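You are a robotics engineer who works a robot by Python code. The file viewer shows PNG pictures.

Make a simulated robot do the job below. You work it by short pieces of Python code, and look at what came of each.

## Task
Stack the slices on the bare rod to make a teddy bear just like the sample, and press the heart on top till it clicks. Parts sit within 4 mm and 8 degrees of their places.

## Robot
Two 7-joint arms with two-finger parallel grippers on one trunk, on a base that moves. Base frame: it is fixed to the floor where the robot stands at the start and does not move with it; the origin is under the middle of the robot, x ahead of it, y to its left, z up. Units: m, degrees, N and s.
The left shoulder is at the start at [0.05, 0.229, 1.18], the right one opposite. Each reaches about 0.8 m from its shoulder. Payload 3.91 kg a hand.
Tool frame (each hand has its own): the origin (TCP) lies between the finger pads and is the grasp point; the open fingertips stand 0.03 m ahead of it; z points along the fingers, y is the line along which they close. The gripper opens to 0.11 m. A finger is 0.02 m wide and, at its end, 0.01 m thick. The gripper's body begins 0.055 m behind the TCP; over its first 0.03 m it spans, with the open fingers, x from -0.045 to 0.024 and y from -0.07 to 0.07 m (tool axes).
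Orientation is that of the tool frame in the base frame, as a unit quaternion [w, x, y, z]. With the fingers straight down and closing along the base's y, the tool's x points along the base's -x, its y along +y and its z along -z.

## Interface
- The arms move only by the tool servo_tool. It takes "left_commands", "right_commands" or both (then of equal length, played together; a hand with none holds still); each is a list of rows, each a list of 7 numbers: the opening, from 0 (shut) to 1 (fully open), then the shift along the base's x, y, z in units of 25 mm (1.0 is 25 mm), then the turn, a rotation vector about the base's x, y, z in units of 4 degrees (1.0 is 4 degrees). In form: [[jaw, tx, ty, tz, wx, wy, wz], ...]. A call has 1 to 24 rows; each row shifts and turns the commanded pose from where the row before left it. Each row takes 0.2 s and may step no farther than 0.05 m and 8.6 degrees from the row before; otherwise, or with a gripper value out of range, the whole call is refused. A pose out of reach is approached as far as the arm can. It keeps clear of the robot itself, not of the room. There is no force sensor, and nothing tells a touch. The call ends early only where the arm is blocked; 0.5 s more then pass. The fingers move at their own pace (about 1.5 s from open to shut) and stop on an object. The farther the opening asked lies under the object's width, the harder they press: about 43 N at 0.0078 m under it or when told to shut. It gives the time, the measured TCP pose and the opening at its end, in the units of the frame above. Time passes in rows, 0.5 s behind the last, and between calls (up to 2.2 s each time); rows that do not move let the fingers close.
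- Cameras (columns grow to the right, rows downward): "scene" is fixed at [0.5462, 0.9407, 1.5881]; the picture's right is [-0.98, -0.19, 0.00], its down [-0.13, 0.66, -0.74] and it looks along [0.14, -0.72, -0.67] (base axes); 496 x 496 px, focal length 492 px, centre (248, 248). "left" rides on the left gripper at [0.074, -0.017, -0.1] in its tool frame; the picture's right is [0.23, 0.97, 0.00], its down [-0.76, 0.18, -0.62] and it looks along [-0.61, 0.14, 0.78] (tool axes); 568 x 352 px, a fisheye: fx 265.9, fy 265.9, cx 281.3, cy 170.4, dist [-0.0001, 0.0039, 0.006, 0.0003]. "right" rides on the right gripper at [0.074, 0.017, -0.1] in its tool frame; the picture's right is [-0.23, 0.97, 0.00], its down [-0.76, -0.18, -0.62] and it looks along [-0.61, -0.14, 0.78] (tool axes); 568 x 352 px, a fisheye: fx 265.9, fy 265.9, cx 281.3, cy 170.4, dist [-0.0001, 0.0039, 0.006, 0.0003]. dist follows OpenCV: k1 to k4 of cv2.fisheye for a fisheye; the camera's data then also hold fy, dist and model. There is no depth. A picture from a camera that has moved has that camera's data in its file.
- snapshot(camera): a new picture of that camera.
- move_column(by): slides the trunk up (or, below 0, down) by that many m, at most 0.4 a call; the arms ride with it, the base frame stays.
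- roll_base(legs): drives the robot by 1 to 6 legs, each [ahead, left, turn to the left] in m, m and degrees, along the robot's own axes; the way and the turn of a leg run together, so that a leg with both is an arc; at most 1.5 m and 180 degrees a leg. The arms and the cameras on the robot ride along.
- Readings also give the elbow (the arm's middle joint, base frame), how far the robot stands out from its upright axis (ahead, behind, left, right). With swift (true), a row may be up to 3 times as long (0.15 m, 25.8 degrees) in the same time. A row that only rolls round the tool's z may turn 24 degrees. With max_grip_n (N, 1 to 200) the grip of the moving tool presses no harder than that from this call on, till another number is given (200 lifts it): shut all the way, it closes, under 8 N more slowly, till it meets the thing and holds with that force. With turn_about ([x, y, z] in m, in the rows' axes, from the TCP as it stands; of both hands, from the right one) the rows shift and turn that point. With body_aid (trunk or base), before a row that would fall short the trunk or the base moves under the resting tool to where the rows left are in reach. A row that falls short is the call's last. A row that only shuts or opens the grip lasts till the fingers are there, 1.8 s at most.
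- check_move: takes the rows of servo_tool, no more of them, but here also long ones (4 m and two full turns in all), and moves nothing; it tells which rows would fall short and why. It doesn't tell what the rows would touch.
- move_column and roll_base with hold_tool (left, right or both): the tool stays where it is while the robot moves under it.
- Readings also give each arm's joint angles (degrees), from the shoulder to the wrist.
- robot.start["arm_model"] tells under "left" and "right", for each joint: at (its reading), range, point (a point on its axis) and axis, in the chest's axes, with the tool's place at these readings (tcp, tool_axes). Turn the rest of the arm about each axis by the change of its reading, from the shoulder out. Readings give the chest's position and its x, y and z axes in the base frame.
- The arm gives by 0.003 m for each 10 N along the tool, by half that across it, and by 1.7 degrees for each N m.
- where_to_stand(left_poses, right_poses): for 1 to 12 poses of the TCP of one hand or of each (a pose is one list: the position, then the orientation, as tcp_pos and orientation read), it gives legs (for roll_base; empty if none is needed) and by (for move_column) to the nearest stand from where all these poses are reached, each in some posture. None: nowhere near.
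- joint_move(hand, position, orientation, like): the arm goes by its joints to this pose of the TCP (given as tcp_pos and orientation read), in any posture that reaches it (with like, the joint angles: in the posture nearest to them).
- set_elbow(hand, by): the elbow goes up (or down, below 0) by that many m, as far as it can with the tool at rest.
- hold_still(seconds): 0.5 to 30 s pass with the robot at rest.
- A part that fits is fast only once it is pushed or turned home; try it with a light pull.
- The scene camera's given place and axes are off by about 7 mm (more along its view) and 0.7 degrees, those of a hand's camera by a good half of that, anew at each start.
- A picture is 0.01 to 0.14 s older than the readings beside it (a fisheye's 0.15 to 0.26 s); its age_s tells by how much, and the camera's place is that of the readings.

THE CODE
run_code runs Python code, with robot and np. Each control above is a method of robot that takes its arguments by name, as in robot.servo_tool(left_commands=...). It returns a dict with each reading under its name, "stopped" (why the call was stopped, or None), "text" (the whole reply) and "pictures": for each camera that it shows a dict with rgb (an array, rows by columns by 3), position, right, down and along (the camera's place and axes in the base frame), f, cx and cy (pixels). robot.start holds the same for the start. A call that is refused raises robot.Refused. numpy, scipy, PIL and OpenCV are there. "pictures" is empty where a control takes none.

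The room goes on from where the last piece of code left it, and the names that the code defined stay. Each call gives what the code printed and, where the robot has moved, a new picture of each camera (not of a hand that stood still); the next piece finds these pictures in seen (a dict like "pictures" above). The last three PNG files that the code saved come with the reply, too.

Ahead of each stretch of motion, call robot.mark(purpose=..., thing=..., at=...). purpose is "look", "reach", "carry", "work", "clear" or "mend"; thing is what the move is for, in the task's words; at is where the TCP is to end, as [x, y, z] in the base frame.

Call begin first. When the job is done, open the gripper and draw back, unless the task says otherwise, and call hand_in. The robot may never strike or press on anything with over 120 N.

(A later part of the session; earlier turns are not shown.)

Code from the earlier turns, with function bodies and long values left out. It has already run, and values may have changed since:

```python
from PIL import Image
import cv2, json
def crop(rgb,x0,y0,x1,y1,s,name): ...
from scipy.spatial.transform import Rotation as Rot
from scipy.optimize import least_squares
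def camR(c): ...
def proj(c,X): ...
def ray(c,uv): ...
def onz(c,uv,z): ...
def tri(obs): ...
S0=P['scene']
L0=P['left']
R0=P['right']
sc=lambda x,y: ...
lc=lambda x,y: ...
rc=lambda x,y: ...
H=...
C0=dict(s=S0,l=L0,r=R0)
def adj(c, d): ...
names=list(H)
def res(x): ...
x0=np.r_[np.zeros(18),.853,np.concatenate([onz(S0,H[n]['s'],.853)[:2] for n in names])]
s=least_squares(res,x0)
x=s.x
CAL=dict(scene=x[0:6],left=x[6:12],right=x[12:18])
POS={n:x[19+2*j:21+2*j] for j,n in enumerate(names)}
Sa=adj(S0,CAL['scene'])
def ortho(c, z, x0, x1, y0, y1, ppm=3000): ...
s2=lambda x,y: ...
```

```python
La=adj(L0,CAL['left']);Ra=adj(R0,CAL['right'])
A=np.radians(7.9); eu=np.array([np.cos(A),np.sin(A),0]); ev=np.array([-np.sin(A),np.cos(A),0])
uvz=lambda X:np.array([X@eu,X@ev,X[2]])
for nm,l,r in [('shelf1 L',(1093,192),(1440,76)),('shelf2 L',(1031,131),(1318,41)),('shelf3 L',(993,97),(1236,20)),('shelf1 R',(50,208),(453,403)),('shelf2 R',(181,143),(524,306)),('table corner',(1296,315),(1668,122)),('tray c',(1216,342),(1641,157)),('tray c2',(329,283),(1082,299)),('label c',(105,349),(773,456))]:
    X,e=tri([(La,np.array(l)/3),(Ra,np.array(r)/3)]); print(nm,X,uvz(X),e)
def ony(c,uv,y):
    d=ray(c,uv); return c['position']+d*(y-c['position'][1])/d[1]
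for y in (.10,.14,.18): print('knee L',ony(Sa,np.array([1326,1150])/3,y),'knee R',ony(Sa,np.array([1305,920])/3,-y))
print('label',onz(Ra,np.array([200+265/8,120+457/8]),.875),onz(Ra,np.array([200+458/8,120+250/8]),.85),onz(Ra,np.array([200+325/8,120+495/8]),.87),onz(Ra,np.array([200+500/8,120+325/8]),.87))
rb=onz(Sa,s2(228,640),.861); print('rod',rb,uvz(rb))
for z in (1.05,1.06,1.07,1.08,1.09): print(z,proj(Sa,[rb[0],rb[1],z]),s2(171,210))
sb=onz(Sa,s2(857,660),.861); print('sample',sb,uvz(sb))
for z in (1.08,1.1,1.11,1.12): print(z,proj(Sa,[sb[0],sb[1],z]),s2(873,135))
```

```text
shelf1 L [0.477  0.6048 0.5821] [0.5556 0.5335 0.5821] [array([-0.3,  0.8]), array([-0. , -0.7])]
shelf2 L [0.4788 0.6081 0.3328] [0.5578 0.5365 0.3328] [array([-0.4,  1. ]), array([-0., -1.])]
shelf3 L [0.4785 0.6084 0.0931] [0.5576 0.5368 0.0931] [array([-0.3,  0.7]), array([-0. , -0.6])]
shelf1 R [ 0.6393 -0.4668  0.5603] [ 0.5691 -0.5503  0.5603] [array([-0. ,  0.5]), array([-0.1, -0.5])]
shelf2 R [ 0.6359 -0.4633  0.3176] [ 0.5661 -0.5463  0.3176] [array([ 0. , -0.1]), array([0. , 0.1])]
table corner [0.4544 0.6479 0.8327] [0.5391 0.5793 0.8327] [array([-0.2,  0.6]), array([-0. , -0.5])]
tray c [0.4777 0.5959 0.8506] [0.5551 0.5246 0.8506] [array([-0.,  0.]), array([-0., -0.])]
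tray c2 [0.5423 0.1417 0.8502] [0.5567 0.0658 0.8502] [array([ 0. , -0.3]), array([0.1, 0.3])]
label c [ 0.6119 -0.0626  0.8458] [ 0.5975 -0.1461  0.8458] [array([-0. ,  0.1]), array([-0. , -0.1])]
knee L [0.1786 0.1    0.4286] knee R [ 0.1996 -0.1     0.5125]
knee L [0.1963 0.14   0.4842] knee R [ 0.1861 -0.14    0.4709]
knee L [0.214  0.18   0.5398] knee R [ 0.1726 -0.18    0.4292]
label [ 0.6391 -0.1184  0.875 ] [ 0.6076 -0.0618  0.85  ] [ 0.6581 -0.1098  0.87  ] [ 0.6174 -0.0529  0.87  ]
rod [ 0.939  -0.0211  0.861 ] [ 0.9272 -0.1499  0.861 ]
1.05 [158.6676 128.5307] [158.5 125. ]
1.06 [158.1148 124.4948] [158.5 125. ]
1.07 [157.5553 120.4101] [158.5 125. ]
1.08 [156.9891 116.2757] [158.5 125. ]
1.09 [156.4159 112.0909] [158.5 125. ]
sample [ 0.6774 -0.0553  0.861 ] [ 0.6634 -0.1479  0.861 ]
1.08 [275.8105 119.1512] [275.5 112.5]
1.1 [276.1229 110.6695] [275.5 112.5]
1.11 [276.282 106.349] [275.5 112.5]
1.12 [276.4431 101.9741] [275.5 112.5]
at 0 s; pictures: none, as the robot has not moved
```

```python
AM=robot.start['arm_model']
def q2R(q): return Rot.from_quat([q[1],q[2],q[3],q[0]]).as_matrix()
def R2q(R):
    q=Rot.from_matrix(R).as_quat(); return [float(q[3]),float(q[0]),float(q[1]),float(q[2])]
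def rodr(a,t):
    K=np.array([[0,-a[2],a[1]],[a[2],0,-a[0]],[-a[1],a[0],0]]); return np.eye(3)+np.sin(t)*K+(1-np.cos(t))*K@K
ARM={}
for h in ('left','right'):
    m=AM[h]; ax=np.array(m['axis']); ax/=np.linalg.norm(ax,axis=1)[:,None]
    T=np.array(m['tool_axes']).T; u_,_,v_=np.linalg.svd(T)
    ARM[h]=dict(at=np.array(m['at']),rng=np.array(m['range']),pt=np.array(m['point']),ax=ax,tcp=np.array(m['tcp']),R=u_@v_)
def fk(h,q):
    m=ARM[h]; R=np.eye(3);t=np.zeros(3);pts=[];axs=[]
    for i in range(7):
        pts.append(R@m['pt'][i]+t);axs.append(R@m['ax'][i])
        Ri=rodr(m['ax'][i],np.radians(q[i]-m['at'][i])); t=t+R@(m['pt'][i]-Ri@m['pt'][i]); R=R@Ri
    return R@m['tcp']+t,R@m['R'],np.array(pts),np.array(axs)
def ik(h,p,R,q0,it=60,mg=4):
    m=ARM[h];q=np.array(q0,float);lo=m['rng'][:,0]+mg;hi=m['rng'][:,1]-mg
    for _ in range(it):
        t,Rc,pts,axs=fk(h,q); e=np.r_[p-t,0.3*Rot.from_matrix(R@Rc.T).as_rotvec()]
        if np.linalg.norm(e)<2e-4: break
        J=np.r_[np.cross(axs,t-pts).T,0.3*axs.T]
        w=np.ones(7)
        for _2 in range(3):
            Jw=J*w; dq=np.degrees(w*(Jw.T@np.linalg.solve(Jw@Jw.T+2e-4*np.eye(6),e)))
            bad=((q<=lo+1e-6)&(dq<0))|((q>=hi-1e-6)&(dq>0))
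            if not bad.any(): break
            w[bad]=0
        dq*=min(1,20/(np.abs(dq).max()+1e-9)); q=np.clip(q+dq,lo,hi)
    return q,np.linalg.norm(e)
for h in ('left','right'):
    t,R,pts,axs=fk(h,[0,0,0,0,0,0,0]); print(h,t,R,pts,axs,sep='\n')
    for j4 in (2,10,20,30,45,60):
        t,R,pts,axs=fk(h,[0,0,0,j4,0,0,0]); print(j4,np.linalg.norm(pts[5]-pts[1]))
```

```text
left
[ 0.05    0.2289 -0.8   ]
[[-1.     -0.0001 -0.0001]
 [-0.0001  1.     -0.0001]
 [ 0.0001 -0.0001 -1.    ]]
[[ 0.05    0.1646  0.    ]
 [ 0.05    0.229   0.    ]
 [ 0.05    0.229  -0.093 ]
 [ 0.0701  0.229  -0.31  ]
 [ 0.0501  0.229  -0.406 ]
 [ 0.0501  0.2289 -0.61  ]
 [ 0.0501  0.229  -0.665 ]]
[[ 0.     -1.      0.    ]
 [ 1.      0.      0.0001]
 [-0.0001  0.      1.    ]
 [-0.     -1.      0.    ]
 [-0.      0.0001  1.    ]
 [ 0.     -1.      0.0001]
 [ 0.0001  0.0001  1.    ]]
2 0.6106166617805558
10 0.6111776583300449
20 0.6076938568878563
30 0.5995864223841608
45 0.5789005701985349
60 0.5483129227010091
right
[ 0.0502 -0.2288 -0.7999]
[[-1.      0.0002  0.    ]
 [ 0.0002  1.      0.0001]
 [-0.      0.0001 -1.    ]]
[[ 0.05   -0.1646  0.    ]
 [ 0.05   -0.229   0.    ]
 [ 0.05   -0.229  -0.093 ]
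 [ 0.0701 -0.2289 -0.31  ]
 [ 0.0501 -0.2289 -0.4059]
 [ 0.0501 -0.2289 -0.6099]
 [ 0.0502 -0.2289 -0.6649]]
[[ 0.     -1.      0.    ]
 [-1.      0.     -0.0001]
 [ 0.      0.0001 -1.    ]
 [-0.0001 -1.     -0.0001]
 [ 0.      0.0001 -1.    ]
 [-0.0002 -1.     -0.0001]
 [ 0.      0.0001 -1.    ]]
2 0.6104991515404203
10 0.6110577526299587
20 0.6075717766249918
30 0.5994630934896891
45 0.578777123051865
60 0.5481914613548248
at 0 s; pictures: none, as the robot has not moved
```

```python
MOUNT={}
for h,c in (('left',L0),('right',R0)):
    Rt=q2R(robot.start[h+'_orientation']); p=np.array(robot.start[h+'_tcp_pos'])
    MOUNT[h]=(Rt.T@camR(c),Rt.T@(c['position']-p)); print(h,MOUNT[h])
def simcam(h,p,R):
    c=dict(L0 if h=='left' else R0); Rc=R@MOUNT[h][0]
    c['right'],c['down'],c['along']=Rc.T; c['position']=p+R@MOUNT[h][1]; return c
def rows_to(p0,R0_,p1,R1,j0,j1=None,step=.035,ang=6.5,n=None,ease=True):
    j1=j0 if j1 is None else j1
    d=np.array(p1)-p0; rv=Rot.from_matrix(R1@R0_.T).as_rotvec()
    if n is None: n=int(np.ceil(max(np.linalg.norm(d)/step,np.degrees(np.linalg.norm(rv))/ang,1)))
    w=np.ones(n)
    if ease and n>=4:
        w=np.r_[.5,np.ones(n-1),.5]
    w/=w.sum(); cs=np.cumsum(w)
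    return [[float(j0+(j1-j0)*c),*map(float,d*k/.025),*map(float,np.degrees(rv)*k/4)] for k,c in zip(w,cs)]
print('bottle',onz(Sa,np.array([170.5,143]),.849))
az=np.radians(55); el=np.radians(-12)
zt=np.array([np.cos(az)*np.cos(el),np.sin(az)*np.cos(el),np.sin(el)]); xt=np.array([-np.sin(az),np.cos(az),0]); RR=np.c_[xt,np.cross(zt,xt),zt]
camp=np.array([.44,-.25,1.08]); pR=camp-RR@MOUNT['right'][1]; print(pR,pR+.03*zt,pR-.19*zt)
c=simcam('right',pR,RR)
im=R0['rgb'].copy()
def line(im,c,a,b,col):
    X=np.linspace(a,b,40); uv=proj(c,X)
    cv2.polylines(im,[np.round(uv).astype(np.int32)],False,col,1)
line(im,c,[.677,-.055,.85],[.677,-.055,1.096],(255,0,0)); line(im,c,[.939,-.021,.85],[.939,-.021,1.06],(0,255,0)); line(im,c,[.639,-.021,.85],[.639,-.021,1.06],(0,255,255))
line(im,c,[.735,.679,1.4],[.89,-.45,1.4],(255,255,0)); line(im,c,[.883,.476,1.25],[1.01,-.45,1.25],(255,0,255))
Image.fromarray(im).resize((1136,704)).save('a.png')
st=robot.start
rows=rows_to(np.array(st['right_tcp_pos']),q2R(st['right_orientation']),pR,RR,1,ang=7.5); print(len(rows))
print(robot.check_move(right_commands=rows)['text'])
```

```text
left (array([[ 0.226 , -0.7615, -0.6075],
       [ 0.9741,  0.1759,  0.1419],
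       [-0.0012, -0.6238,  0.7816]]), array([ 0.0736, -0.0169, -0.1018]))
right (array([[-0.2271, -0.7616, -0.6069],
       [ 0.9739, -0.1761, -0.1434],
       [ 0.0023, -0.6236,  0.7817]]), array([ 0.0742,  0.0163, -0.1012]))
bottle [ 1.0215 -0.2987  0.849 ]
[ 0.5556 -0.2142  1.043 ] [ 0.5725 -0.1902  1.0368] [ 0.449  -0.3664  1.0825]
13
every row is in reach
at 0 s; pictures: scene, a.png
```

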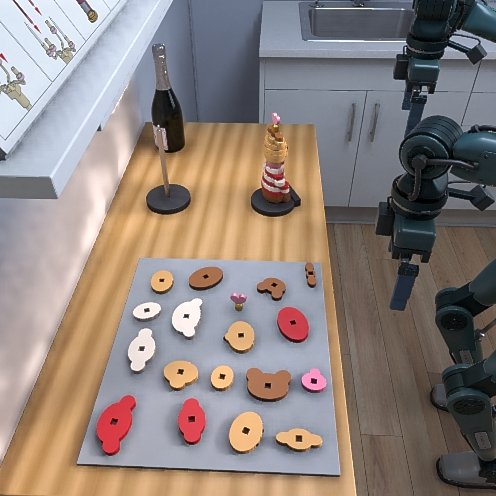

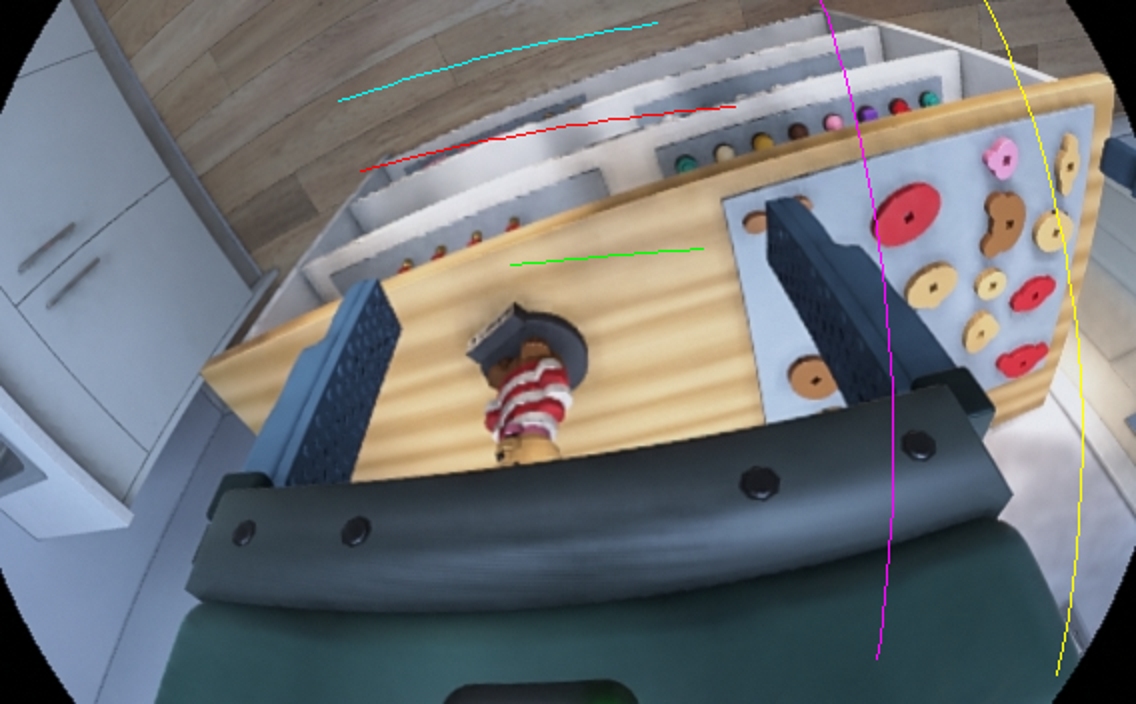

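```python
robot.mark(purpose='look',thing='sample teddy bear, bare rod and the shelf above it',at=[float(v) for v in pR])
r=robot.servo_tool(right_commands=rows); print(r['text']); print(r['pictures'].keys())
LOG=[r]
def persp(c,target,fov,size=(900,1200),up=(0,0,1)):
    z=np.array(target,float)-c['position']; z/=np.linalg.norm(z); x=np.cross(z,up); x/=np.linalg.norm(x); y=np.cross(z,x)
    w,h=size; f=h/2/np.tan(np.radians(fov/2))
    v=dict(position=c['position'],right=x,down=y,along=z,f=f,cx=w/2,cy=h/2)
    g=np.stack(np.meshgrid(np.arange(w)+.5,np.arange(h)+.5),-1)
    uv=proj(c,c['position']+ray(v,g)).astype(np.float32)-.5
    v['rgb']=cv2.remap(c['rgb'],uv[...,0],uv[...,1],cv2.INTER_LANCZOS4); return v
R1=robot.snapshot(camera='right')['pictures']['right']; R1a=adj(R1,CAL['right'])
v=persp(R1a,[.677,-.055,.965],52); Image.fromarray(v['rgb']).save('a.png')
v2=persp(R1a,[.939,-.021,.965],28); Image.fromarray(v2['rgb']).save('b.png')
crop(R1['rgb'],0,0,568,352,3,'c.png')
```

```text
clock: 3.1
left_tcp_pos: [0.4347, 0.3876, 1.0938]
left_orientation: [0.0, -0.001, 1.0, 0.0]
left_gripper_width: 0.1101
left_joint angles: [-33.4, 119.7, 34.1, 98.7, 113.8, -83.6, 24.2]
left_elbow: [0.1525, 0.4919, 1.3091]
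right_tcp_pos: [0.5542, -0.2149, 1.0442]
right_orientation: [0.186, 0.236, 0.741, 0.6]
right_gripper_width: 0.11
right_joint angles: [43.7, 60.4, -46.8, 97.3, -51.1, 31.2, -151.4]
right_elbow: [0.1768, -0.4906, 1.0736]
right joints allow a turn about the tool's z of: [360.0, -30.0]
trunk travel left (down, up): [-0.4, 0.103]
robot x, y, heading: [-0.0005, -0.0025, -0.0]
stands out: [0.587, 0.295, 0.564, 0.562]
chest position: [0.0004, 0.0004, 1.1832]
chest axes: [[1.0, 0.0, 0.0001], [0.0, 1.0, -0.0001], [-0.0001, 0.0001, 1.0]]
dict_keys([])
at 3 s; pictures: scene, right, a.png, b.png, c.png
```

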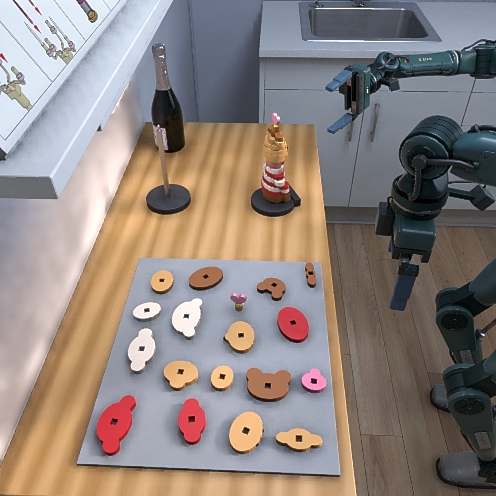

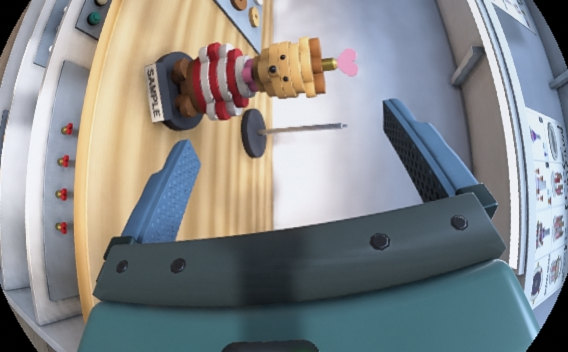

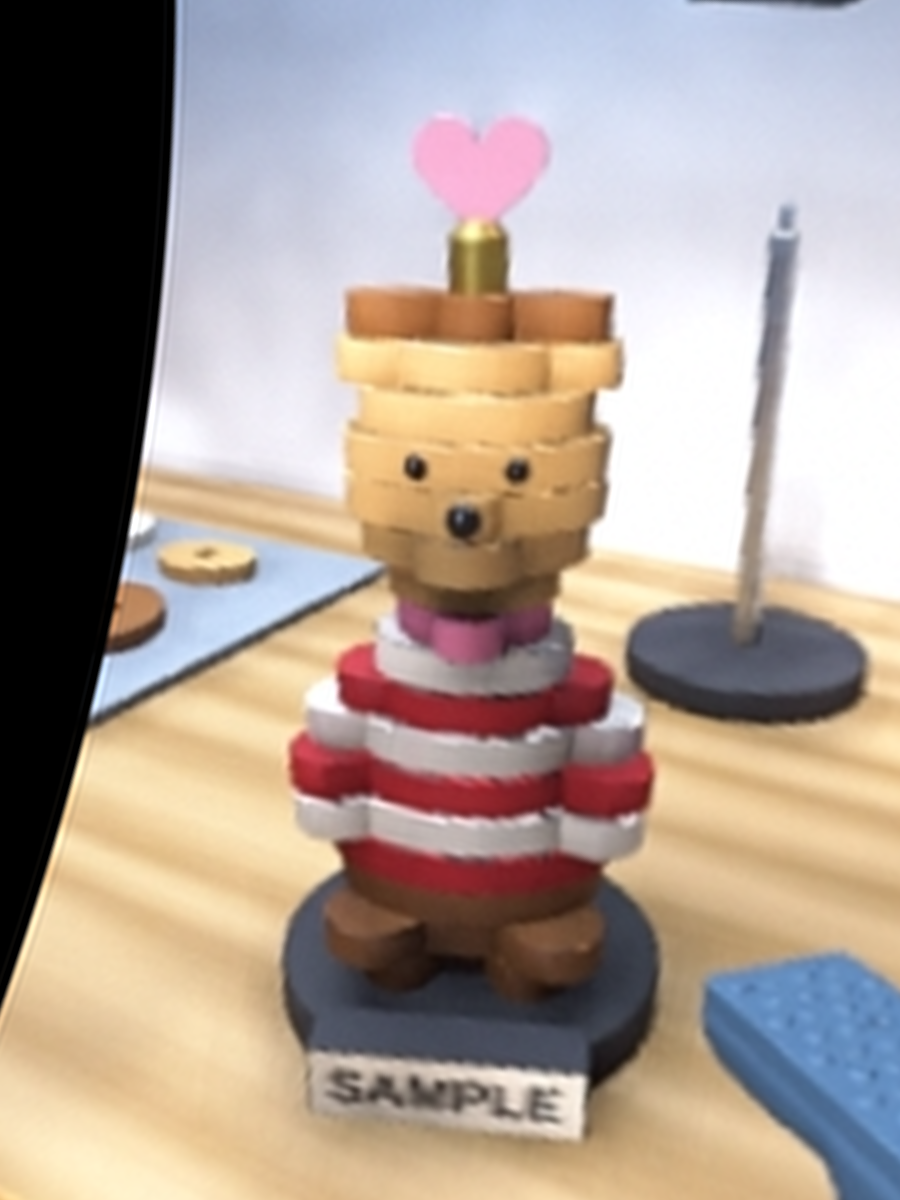

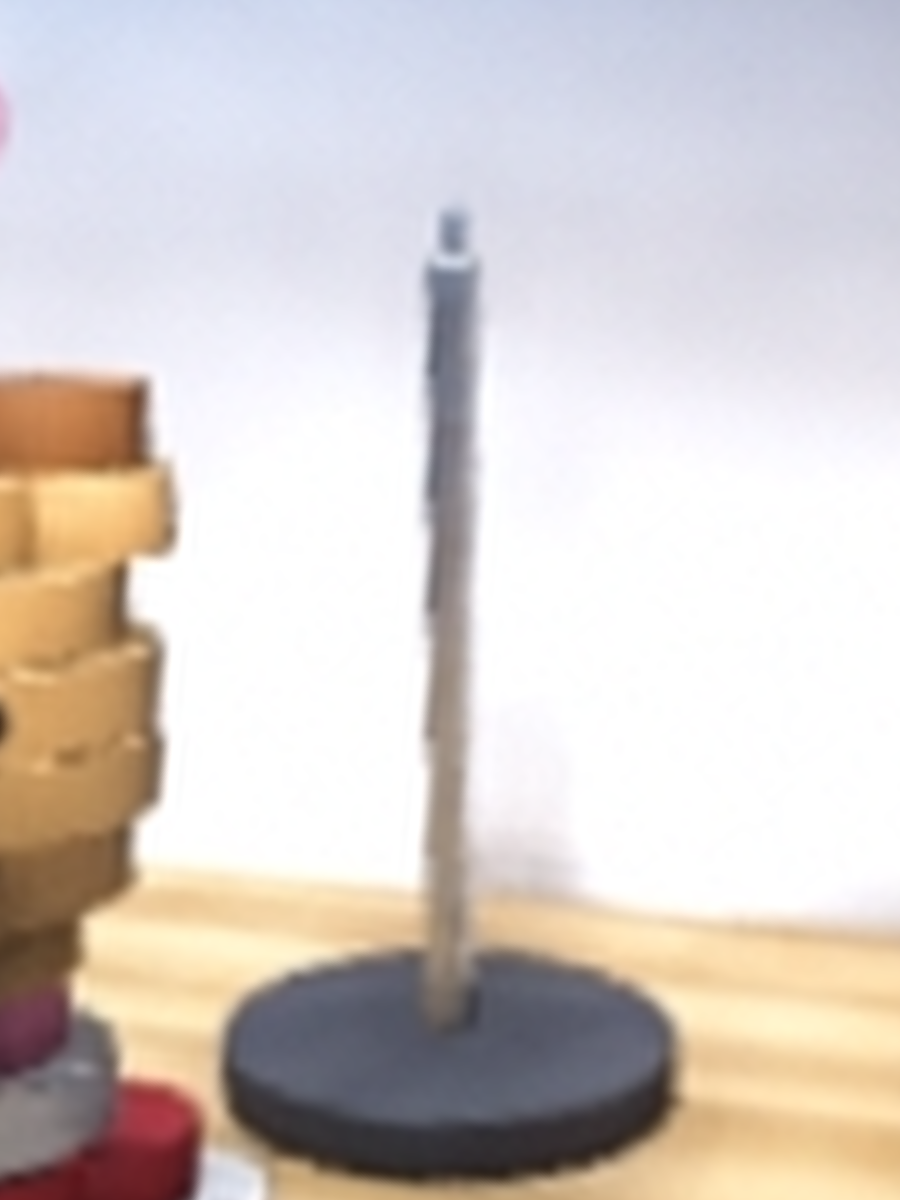

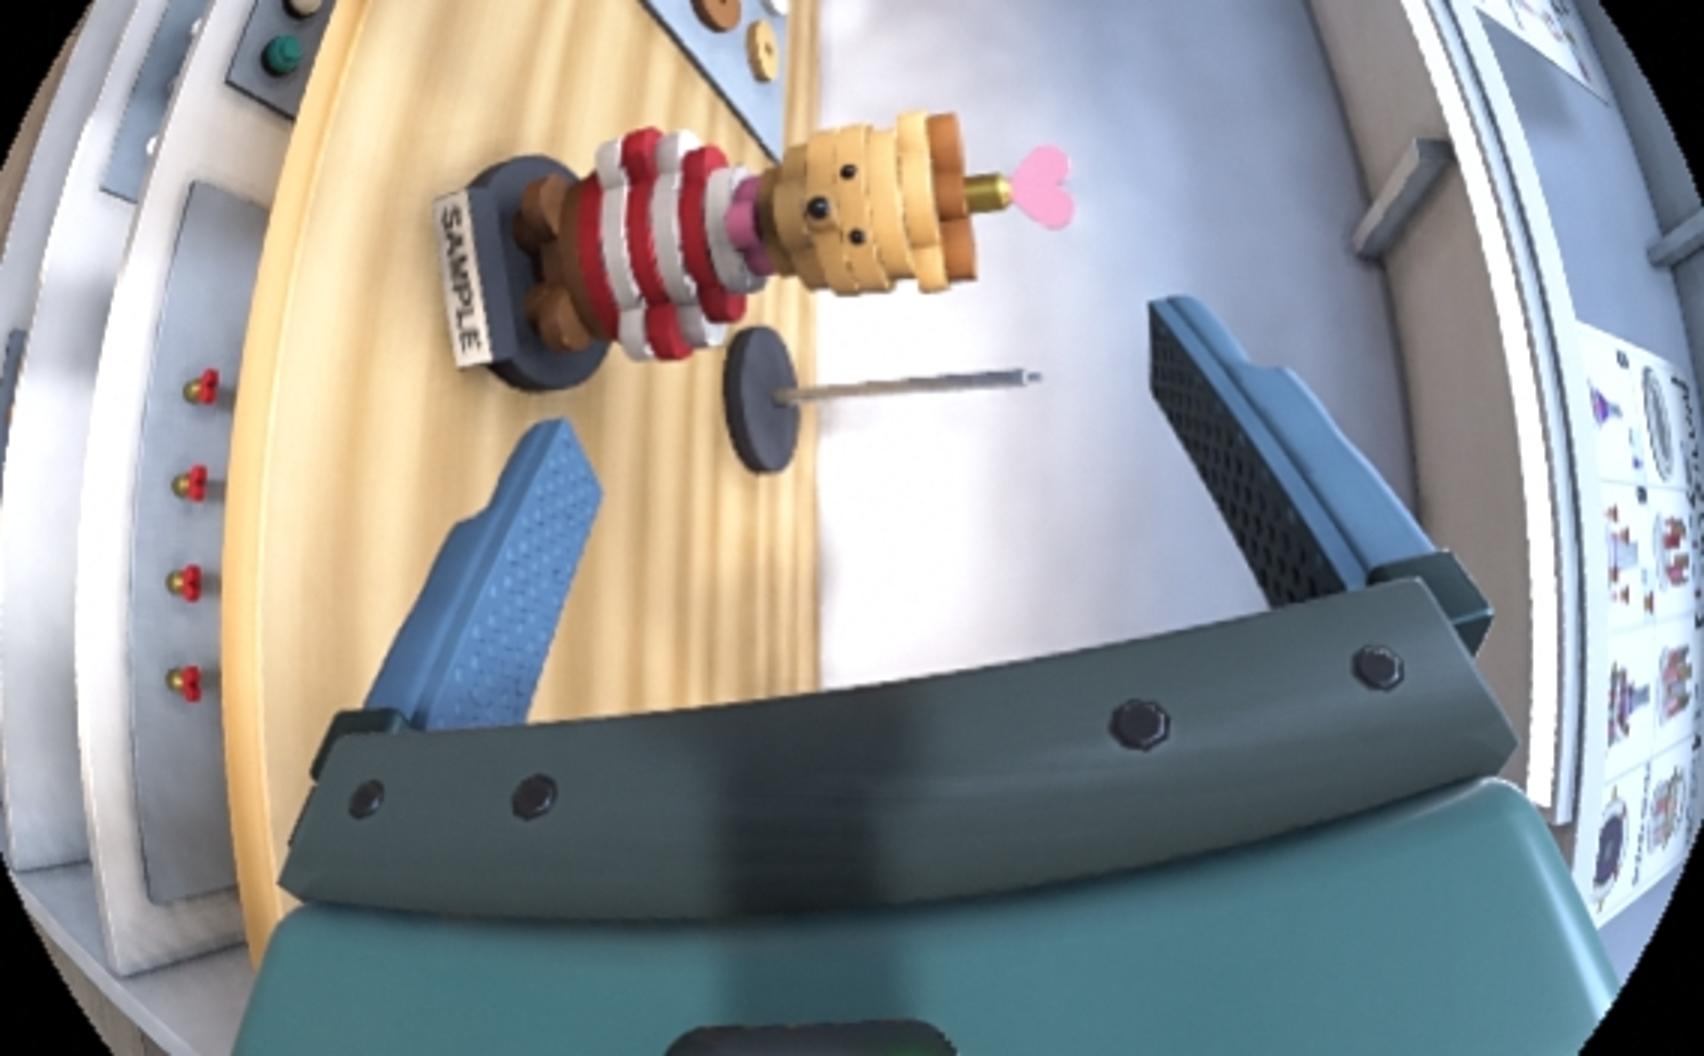

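```python
def plane_hit(c,uv,n,p0):
    d=ray(c,uv); t=((p0-c['position'])@n)/(d@n); return c['position']+d*np.asarray(t)[...,None]
n1=np.cross(ray(Sa,np.array([57.,198])),ray(Sa,np.array([172.,0])))
for p in [(1390,0),(1462,180),(1515,450),(1530,780)]:
    X=plane_hit(R1a,np.array(p)/3,n1,Sa['position']); print('shelf bottom front edge',X,uvz(X))
for p in [(1310,0),(1400,400)]:
    X=plane_hit(R1a,np.array(p)/3,eu,eu*1.085); print('shelf at wall',uvz(X))
print('rod tip',*tri([(Sa,s2(171,210)),(R1a,proj(R1a,R1a['position']+ray(v2,np.array([455.,203]))))]))
print('rod base',*tri([(Sa,s2(229,640)),(R1a,proj(R1a,R1a['position']+ray(v2,np.array([451.,1018]))))]))
hx,e=tri([(Sa,s2(875,232)),(R1a,proj(R1a,R1a['position']+ray(v,np.array([478.,260]))))]); print('heart collar',hx,e)
# orthographic-like elevation on the vertical plane through the sample axis
def elev(c,p0,az,w,z0,z1,ppm=5000):
    e=np.array([np.sin(az),-np.cos(az),0]); ss=np.arange(-w,w,1/ppm)+.5/ppm; zs=np.arange(z1,z0,-1/ppm)-.5/ppm
    X=np.array([p0[0],p0[1],0])+ss[None,:,None]*e+zs[:,None,None]*np.array([0,0,1])
    uv=proj(c,X).astype(np.float32)-.5
    return cv2.remap(c['rgb'],uv[...,0],uv[...,1],cv2.INTER_LANCZOS4)
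im=elev(R1a,hx,np.radians(31),.08,.83,1.11)
for z in np.arange(.84,1.11,.01):
    y=int((1.11-z)*5000); cv2.line(im,(0,y),(40,y),(0,0,0),1); cv2.putText(im,'%.2f'%z,(42,y+5),0,.5,(0,0,0),1)
Image.fromarray(im).save('a.png')
S1=adj(seen['scene'],CAL['scene'])
crop(S0['rgb'],365,170,496,320,8,'b.png')
```

```text
shelf bottom front edge [0.8249 0.2149 1.3492] [0.8466 0.0995 1.3492]
shelf bottom front edge [0.8433 0.0609 1.3528] [ 0.8436 -0.0556  1.3528]
shelf bottom front edge [ 0.869  -0.1128  1.3502] [ 0.8452 -0.2312  1.3502]
shelf bottom front edge [ 0.8934 -0.3035  1.3524] [ 0.8432 -0.4234  1.3524]
shelf at wall [1.085  0.3131 1.3926]
shelf at wall [ 1.085  -0.1407  1.3774]
rod tip [ 0.9388 -0.0226  1.0574] [array([0. , 0.2]), array([0.2, 0.1])]
rod base [ 0.9387 -0.0213  0.861 ] [array([-0. , -0.1]), array([-0.1, -0. ])]
heart collar [ 0.6777 -0.0628  1.0535] [array([-0.1, -0.2]), array([-0.4, -0.2])]
at 3 s; pictures: a.png, b.png
```

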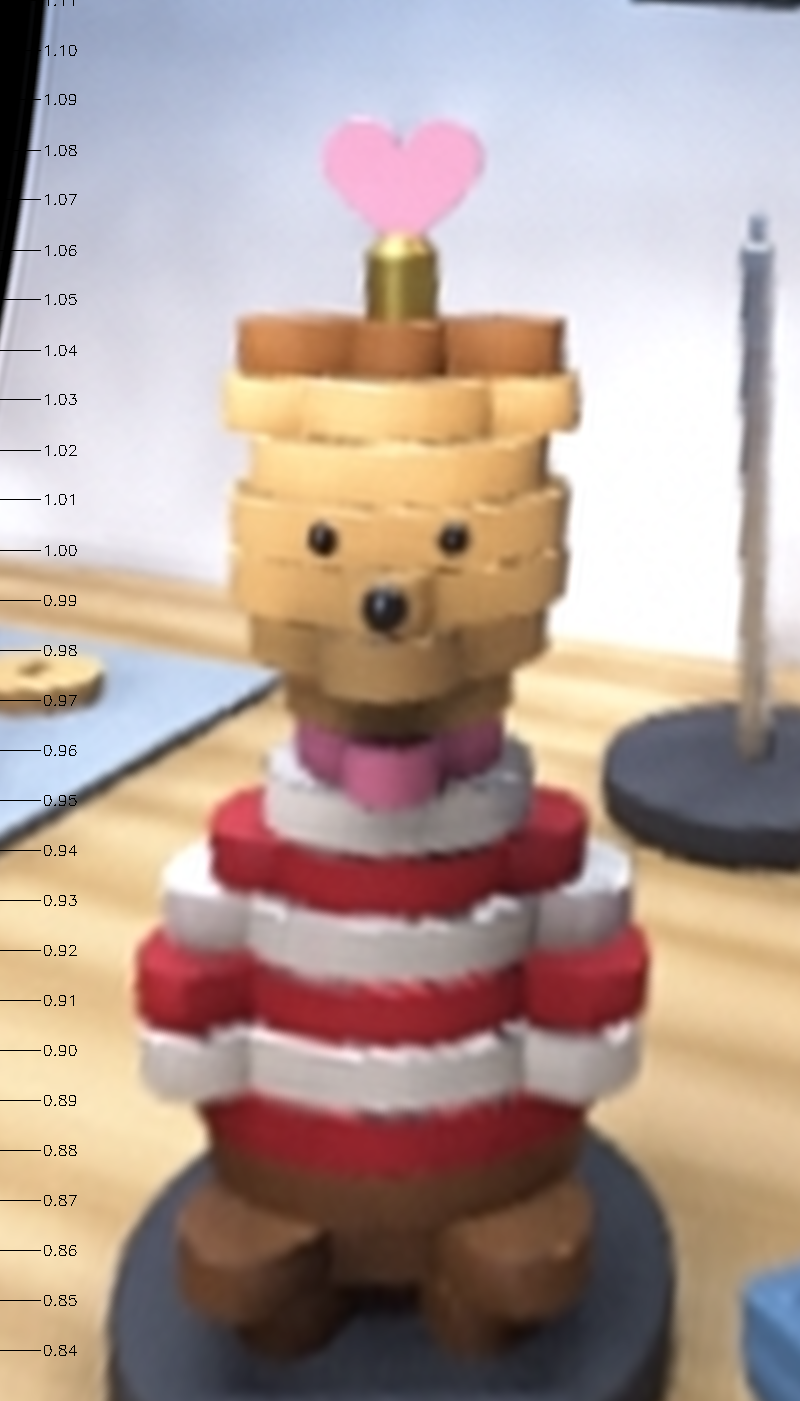

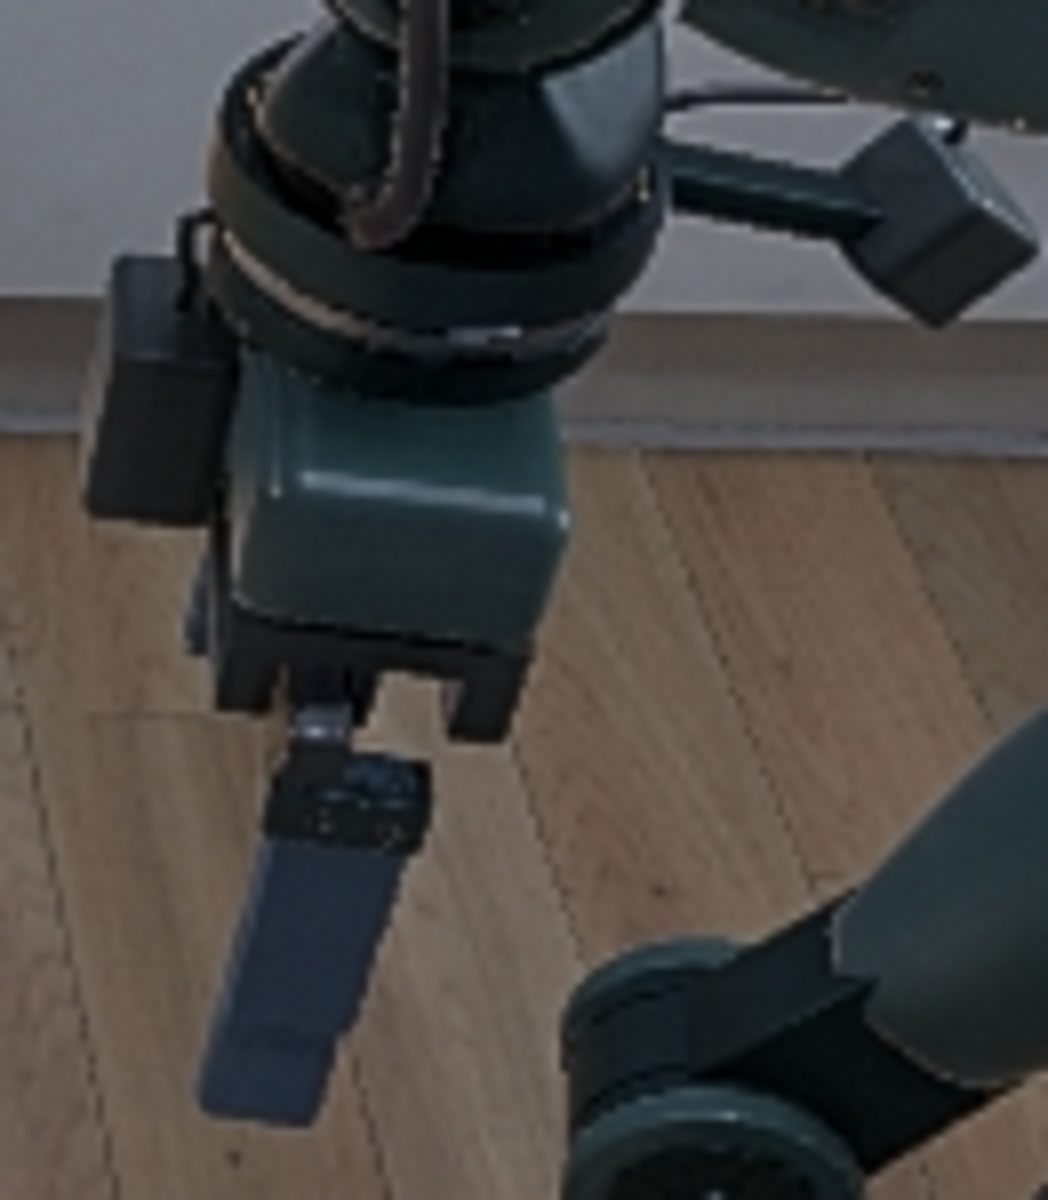

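```python
Rt=q2R(r['right_orientation']);p=np.array(r['right_tcp_pos']); print(r['right_orientation'],r['right_tcp_pos'])
print(Rt.T@(R1['position']-p), Rt.T@camR(R1))
print('cmd',pR,'from cam',R1['position']-Rt@np.array([.074,.017,-.1]))
t,R,_,_=fk('right',r['right_joint angles']); print('fk',t+r['chest position'])
print('R0 from cam',R0['position']-q2R(st['right_orientation'])@np.array([.074,.017,-.1]),st['right_tcp_pos'],ARM['right']['tcp']+st['chest position'])
print('L0 from cam',L0['position']-q2R(st['left_orientation'])@np.array([.074,-.017,-.1]),st['left_tcp_pos'],ARM['left']['tcp']+st['chest position'])
sn=robot.snapshot(camera='left'); print(sn['text']); print({k:v for k,v in sn['pictures']['left'].items() if k!='rgb'})
pl=np.array(st['left_tcp_pos']);Rl=q2R(st['left_orientation'])
for nm,px,y in [('fingertip',(200,1110),.065),('fingertip2',(318,1120),.065),('body',(218,708),.045),('body',(505,740),.045),('box bot',(87,515),.02),('box bot',(87,515),.03),('box top',(115,345),.02),('cam',(940,325),0),('cam',(1038,248),0),('cam',(835,250),0)]:
    X=ony(Sa,np.array([365+px[0]/8,170+px[1]/8]),pl[1]+y); print(nm,Rl.T@(X-pl))
crop(L0['rgb'],130,80,200,150,14,'a.png'); crop(L0['rgb'],345,125,415,195,14,'b.png')
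for sy in (-1,1):
    for sx in (-1,1):
        X=pl+Rl@np.array([sx*.01,sy*.055,.03]); print(sy,sx,proj(L0,X),proj(La,X))
```

```text
[0.186, 0.236, 0.741, 0.6] [0.5542, -0.2149, 1.0442]
[ 0.0737  0.0162 -0.1012] [[-0.2233 -0.7624 -0.6073]
 [ 0.9747 -0.1753 -0.1384]
 [-0.001  -0.6229  0.7823]]
cmd [ 0.5556 -0.2142  1.043 ] from cam [ 0.5537 -0.2162  1.0437]
fk [ 0.5548 -0.2146  1.0438]
R0 from cam [0.4154 0.0307 1.166 ] [0.4156, 0.0314, 1.1648] [0.4155 0.0305 1.1648]
L0 from cam [0.4351 0.3876 1.0956] [0.4347, 0.3875, 1.0938] [0.4343 0.3865 1.095 ]
taken
{'position': array([0.361 , 0.3706, 1.1956]), 'right': array([-0.228 ,  0.9736,  0.0009]), 'down': array([0.761 , 0.1777, 0.6239]), 'along': array([ 0.6073,  0.143 , -0.7815]), 'f': 265.9, 'cx': 281.3, 'cy': 170.4, 'fy': 265.9, 'dist': array([-0.0001,  0.0039,  0.006 ,  0.0003]), 'model': 'fisheye', 'age_s': 0.16}
fingertip [-0.0076  0.065   0.0225]
fingertip2 [0.012  0.065  0.0209]
body [-0.018   0.045  -0.0525]
body [ 0.0275  0.0451 -0.0532]
box bot [-0.0419  0.0199 -0.0697]
box bot [-0.0433  0.0299 -0.0777]
box top [-0.0434  0.0199 -0.1053]
cam [ 0.0844  0.0002 -0.1122]
cam [ 0.0941  0.0002 -0.1286]
cam [ 0.065   0.0001 -0.1243]
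-1 -1 [185.8074 127.5277] [180.4622 126.0149]
-1 1 [187.2554  96.7845] [181.7386  94.7144]
1 -1 [361.3291 161.1355] [359.0268 160.5797]
1 1 [373.8633 135.134 ] [371.7733 134.0358]
at 3 s; pictures: a.png, b.png
```

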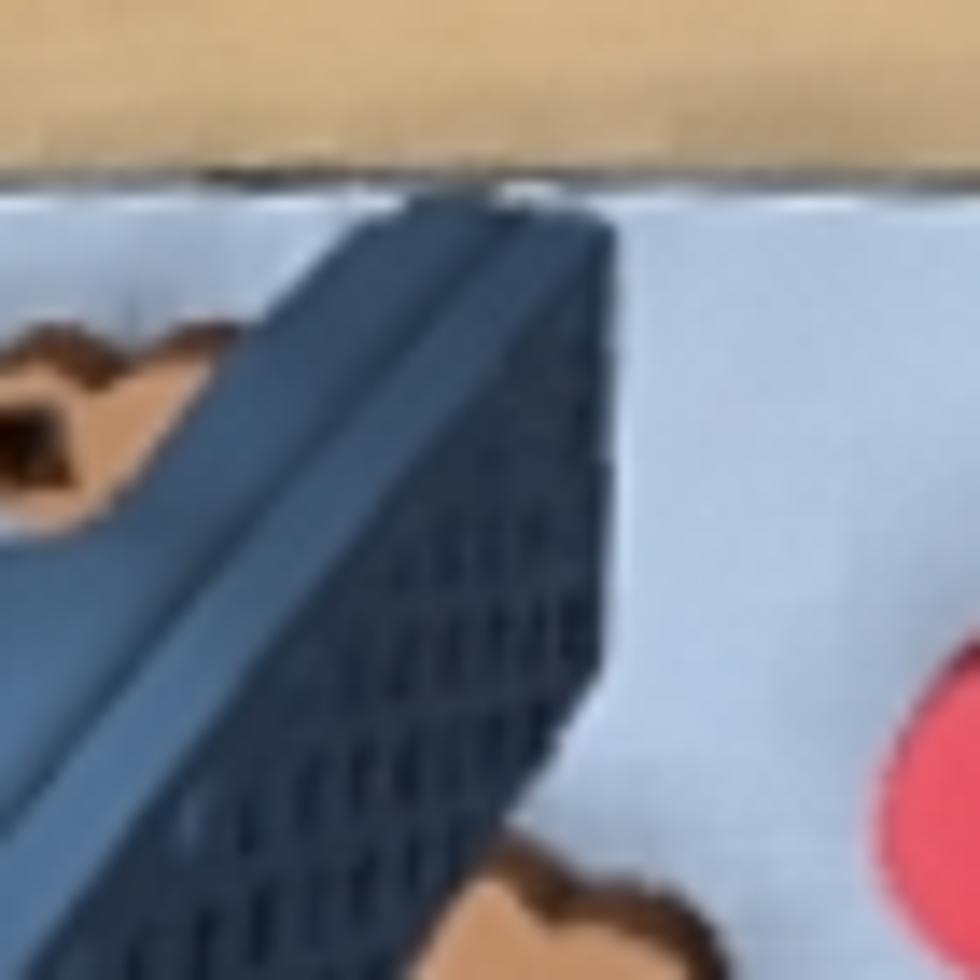

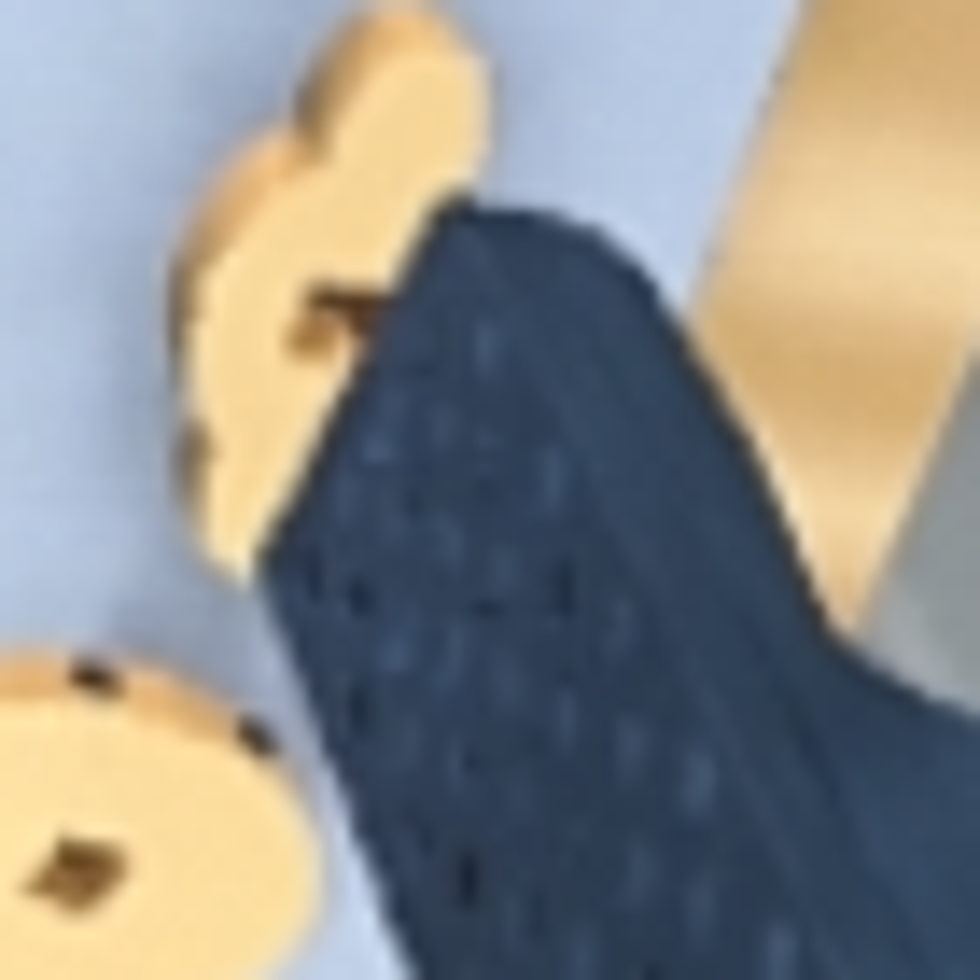

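```python
ORDER=['brFeet','brLegs','brEll','redEll','whBig','redBig','whSide','redSide','whOval','pink','tanB','muzzle','nose','eyes','tanA','tanEars','brEars']
ZT=0.8635
def patch(c,p,z,half=.06,ppm=3000):
    n=int(2*half*ppm); g=(np.arange(n)+.5)/ppm-half
    X=np.stack(np.broadcast_arrays(p[0]-g[:,None],p[1]-g[None,:],z),-1)
    uv=proj(c,X).astype(np.float32)-.5
    return cv2.remap(c['rgb'],uv[...,0],uv[...,1],cv2.INTER_LANCZOS4)
def sheet(ims,nc):
    while len(ims)%nc: ims=ims+[np.zeros_like(ims[0])]
    return np.vstack([np.hstack(ims[i:i+nc]) for i in range(0,len(ims),nc)])
def grid(im,half=.06,ppm=3000):
    im=im.copy(); n=im.shape[0]
    for a in np.arange(-half,half+1e-6,.01):
        for b in np.arange(-half,half+1e-6,.01):
            cv2.circle(im,(int((a+half)*ppm),int((b+half)*ppm)),1,(0,255,0),-1)
    return im
ims=[]
for n in ORDER:
    im=grid(patch(Sa,POS[n],ZT)); cv2.putText(im,n,(5,18),0,.6,(0,0,0),2); ims.append(im)
Image.fromarray(sheet(ims[:9],3)).save('a.png'); Image.fromarray(sheet(ims[9:],3)).save('b.png')
```

```text
at 3 s; pictures: a.png, b.png
```

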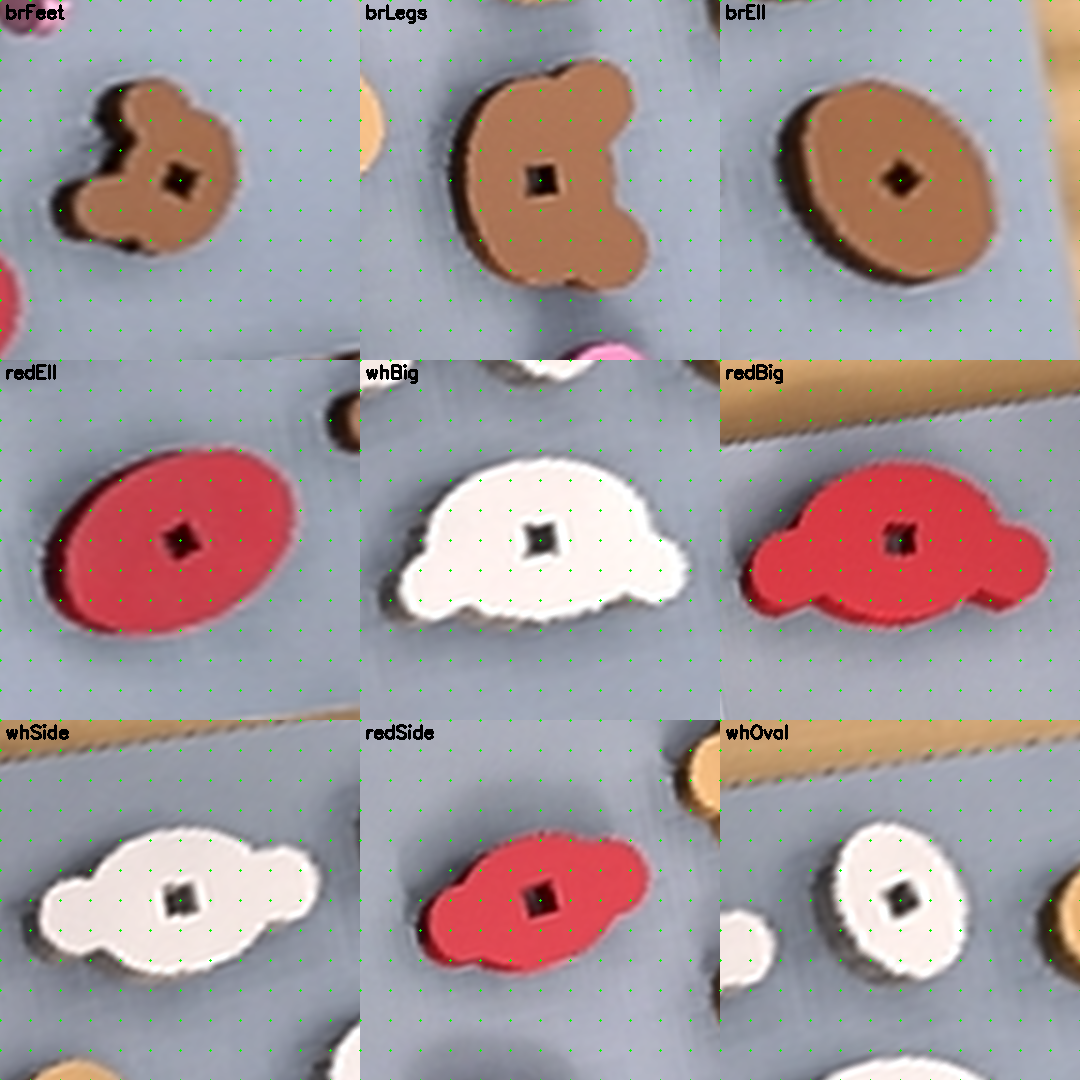

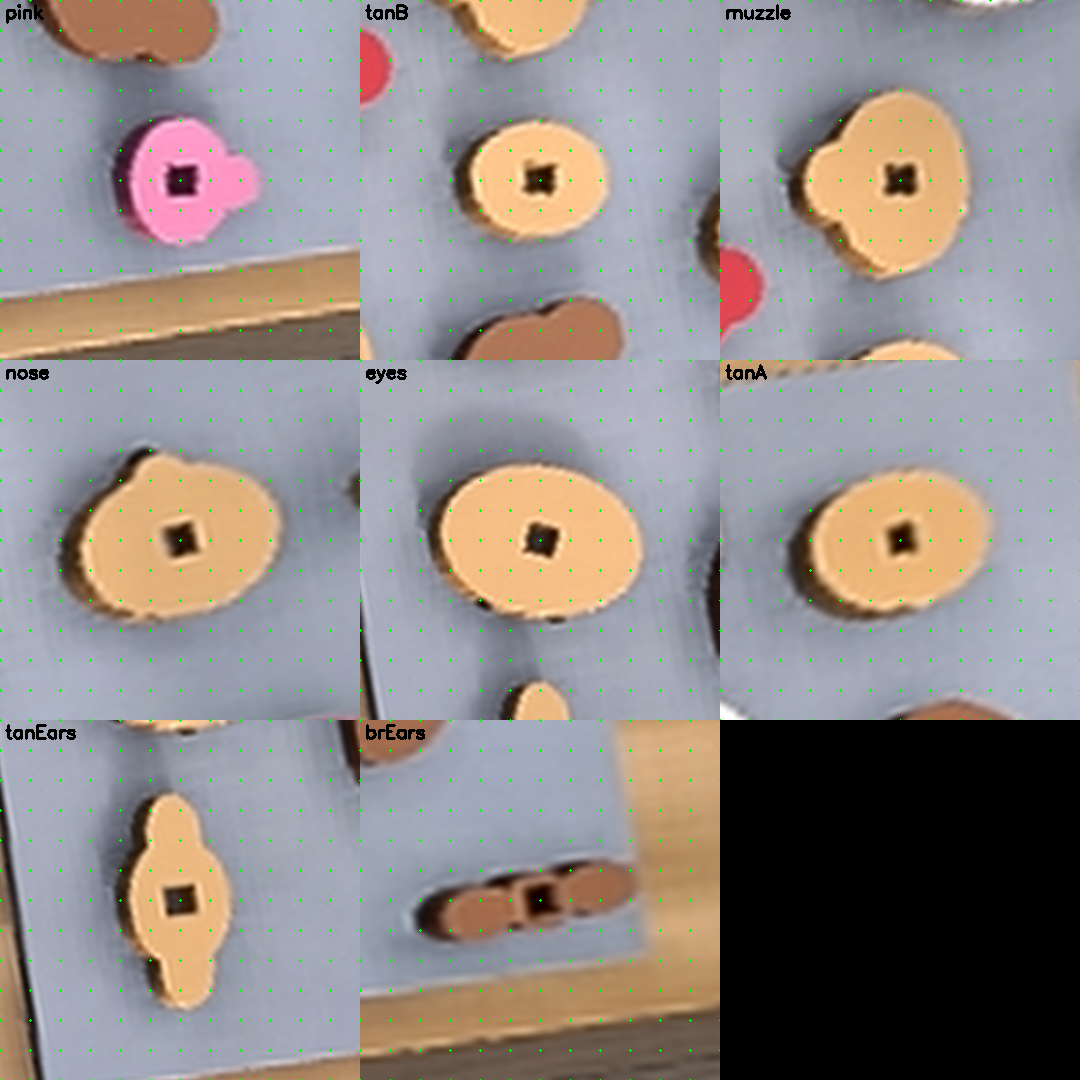

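```python
def Rh(psi,th):
    p,t=np.radians([psi,th]); z=np.array([np.sin(t)*np.cos(p),np.sin(t)*np.sin(p),-np.cos(t)]); x=np.array([-np.cos(t)*np.cos(p),-np.cos(t)*np.sin(p),-np.sin(t)])
    return np.c_[x,np.cross(z,x),z]
APEX=np.array([.01,0,.027])
FACE=dict(brFeet=66,brLegs=-85,brEll=-48,redEll=24,whBig=183.5,redBig=182,whSide=188,redSide=196,whOval=-66,pink=-90,tanB=180,muzzle=89,nose=15,eyes=167,tanA=192,tanEars=-87,brEars=189)
OFF={n:90 for n in ORDER}; OFF.update(brFeet=145,brLegs=145,redBig=180)
TH={n:35 for n in ORDER}; TH['muzzle']=22
chest=np.array([.295,0,1.18]); ROD=np.array([.9388,-.022])
def best_ik(h,p,R,n=14,seed=0):
    rs=np.random.RandomState(seed); out=[]
    for i in range(n):
        q0=np.array([rs.uniform(20,100),rs.uniform(10,80),rs.uniform(-80,0),rs.uniform(20,90),rs.uniform(-100,130),rs.uniform(-90,-20),rs.uniform(-100,100)])
        q,e=ik(h,p,R,q0)
        if e<1e-3: 
            m=ARM[h]['rng']; out.append((min((q-m[:,0]).min(),(m[:,1]-q).min()),q))
    return max(out,key=lambda a:a[0]) if out else None
sh=chest+np.array([.05,.229,0])
for i,n in enumerate(ORDER):
    psi=FACE[n]+OFF[n]; pr=211+OFF[n]-360; out=[]
    for ps,pt in ((psi,np.r_[POS[n],.854]),(pr,np.r_[ROD,1.075]),(pr,np.r_[ROD,.862+.011*i])):
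        R=Rh(ps,TH[n]); tcp=pt-R@APEX; w=tcp-.19*R[:,2]; out.append(round(np.linalg.norm(w-sh),3))
    R=Rh(psi,TH[n]); b=best_ik('left',np.r_[POS[n],.854]-R@APEX-chest,R)
    print(n,(psi+180)%360-180,pr,out,None if b is None else np.round(b[1]))
```

```text
brFeet -149 -4 [np.float64(0.416), np.float64(0.542), np.float64(0.553)] [  56.   58.  -72.  102.  104.  -93. -108.]
brLegs 60 -4 [np.float64(0.286), np.float64(0.542), np.float64(0.55)] [  1.  -8.  39. 132. -17. -93.  13.]
brEll 42 -59 [np.float64(0.376), np.float64(0.56), np.float64(0.566)] [ 67.  44. -89. 112.  36. -95. 112.]
redEll 114 -59 [np.float64(0.317), np.float64(0.56), np.float64(0.564)] None
whBig -86.5 -59 [np.float64(0.512), np.float64(0.56), np.float64(0.562)] [ 52.  61. -60.  74. 110. -76. -85.]
redBig 2 31 [np.float64(0.531), np.float64(0.589), np.float64(0.589)] [ 55.  73. -70.  67.  91. -39.  -8.]
whSide -82 -59 [np.float64(0.597), np.float64(0.56), np.float64(0.559)] [  64.   47.  -61.   33.  107.  -88. -103.]
redSide -74 -59 [np.float64(0.571), np.float64(0.56), np.float64(0.558)] [  45.   72.  -55.   49.  120.  -84. -106.]
whOval 24 -59 [np.float64(0.442), np.float64(0.56), np.float64(0.557)] [ 69.  56. -87.  95.  42. -64.  76.]
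pink 0 -59 [np.float64(0.271), np.float64(0.56), np.float64(0.556)] [  52.  122. -107.  135.   12.  -15.   70.]
tanB -90 -59 [np.float64(0.512), np.float64(0.56), np.float64(0.555)] [  40.   79.  -56.   74.  121.  -80. -106.]
muzzle 179 -59 [np.float64(0.556), np.float64(0.596), np.float64(0.588)] [  92.    3.  123.   57. -130.  -78.  131.]
nose 105 -59 [np.float64(0.385), np.float64(0.56), np.float64(0.555)] [  72.   59.  -94.  109.   61. -107.  158.]
eyes -103 -59 [np.float64(0.558), np.float64(0.56), np.float64(0.555)] [  40.   79.  -56.   56.  118.  -95. -132.]
tanA -78 -59 [np.float64(0.533), np.float64(0.56), np.float64(0.555)] [ 58.  47. -62.  66. 102. -71. -70.]
tanEars 3 -59 [np.float64(0.36), np.float64(0.56), np.float64(0.556)] [ 31. 119. -90. 115.  65.   5.  28.]
brEars -81 -59 [np.float64(0.255), np.float64(0.56), np.float64(0.556)] [-51. 130.   0. 138. -29.  -3.  90.]
at 3 s; pictures: none, as the robot has not moved
```

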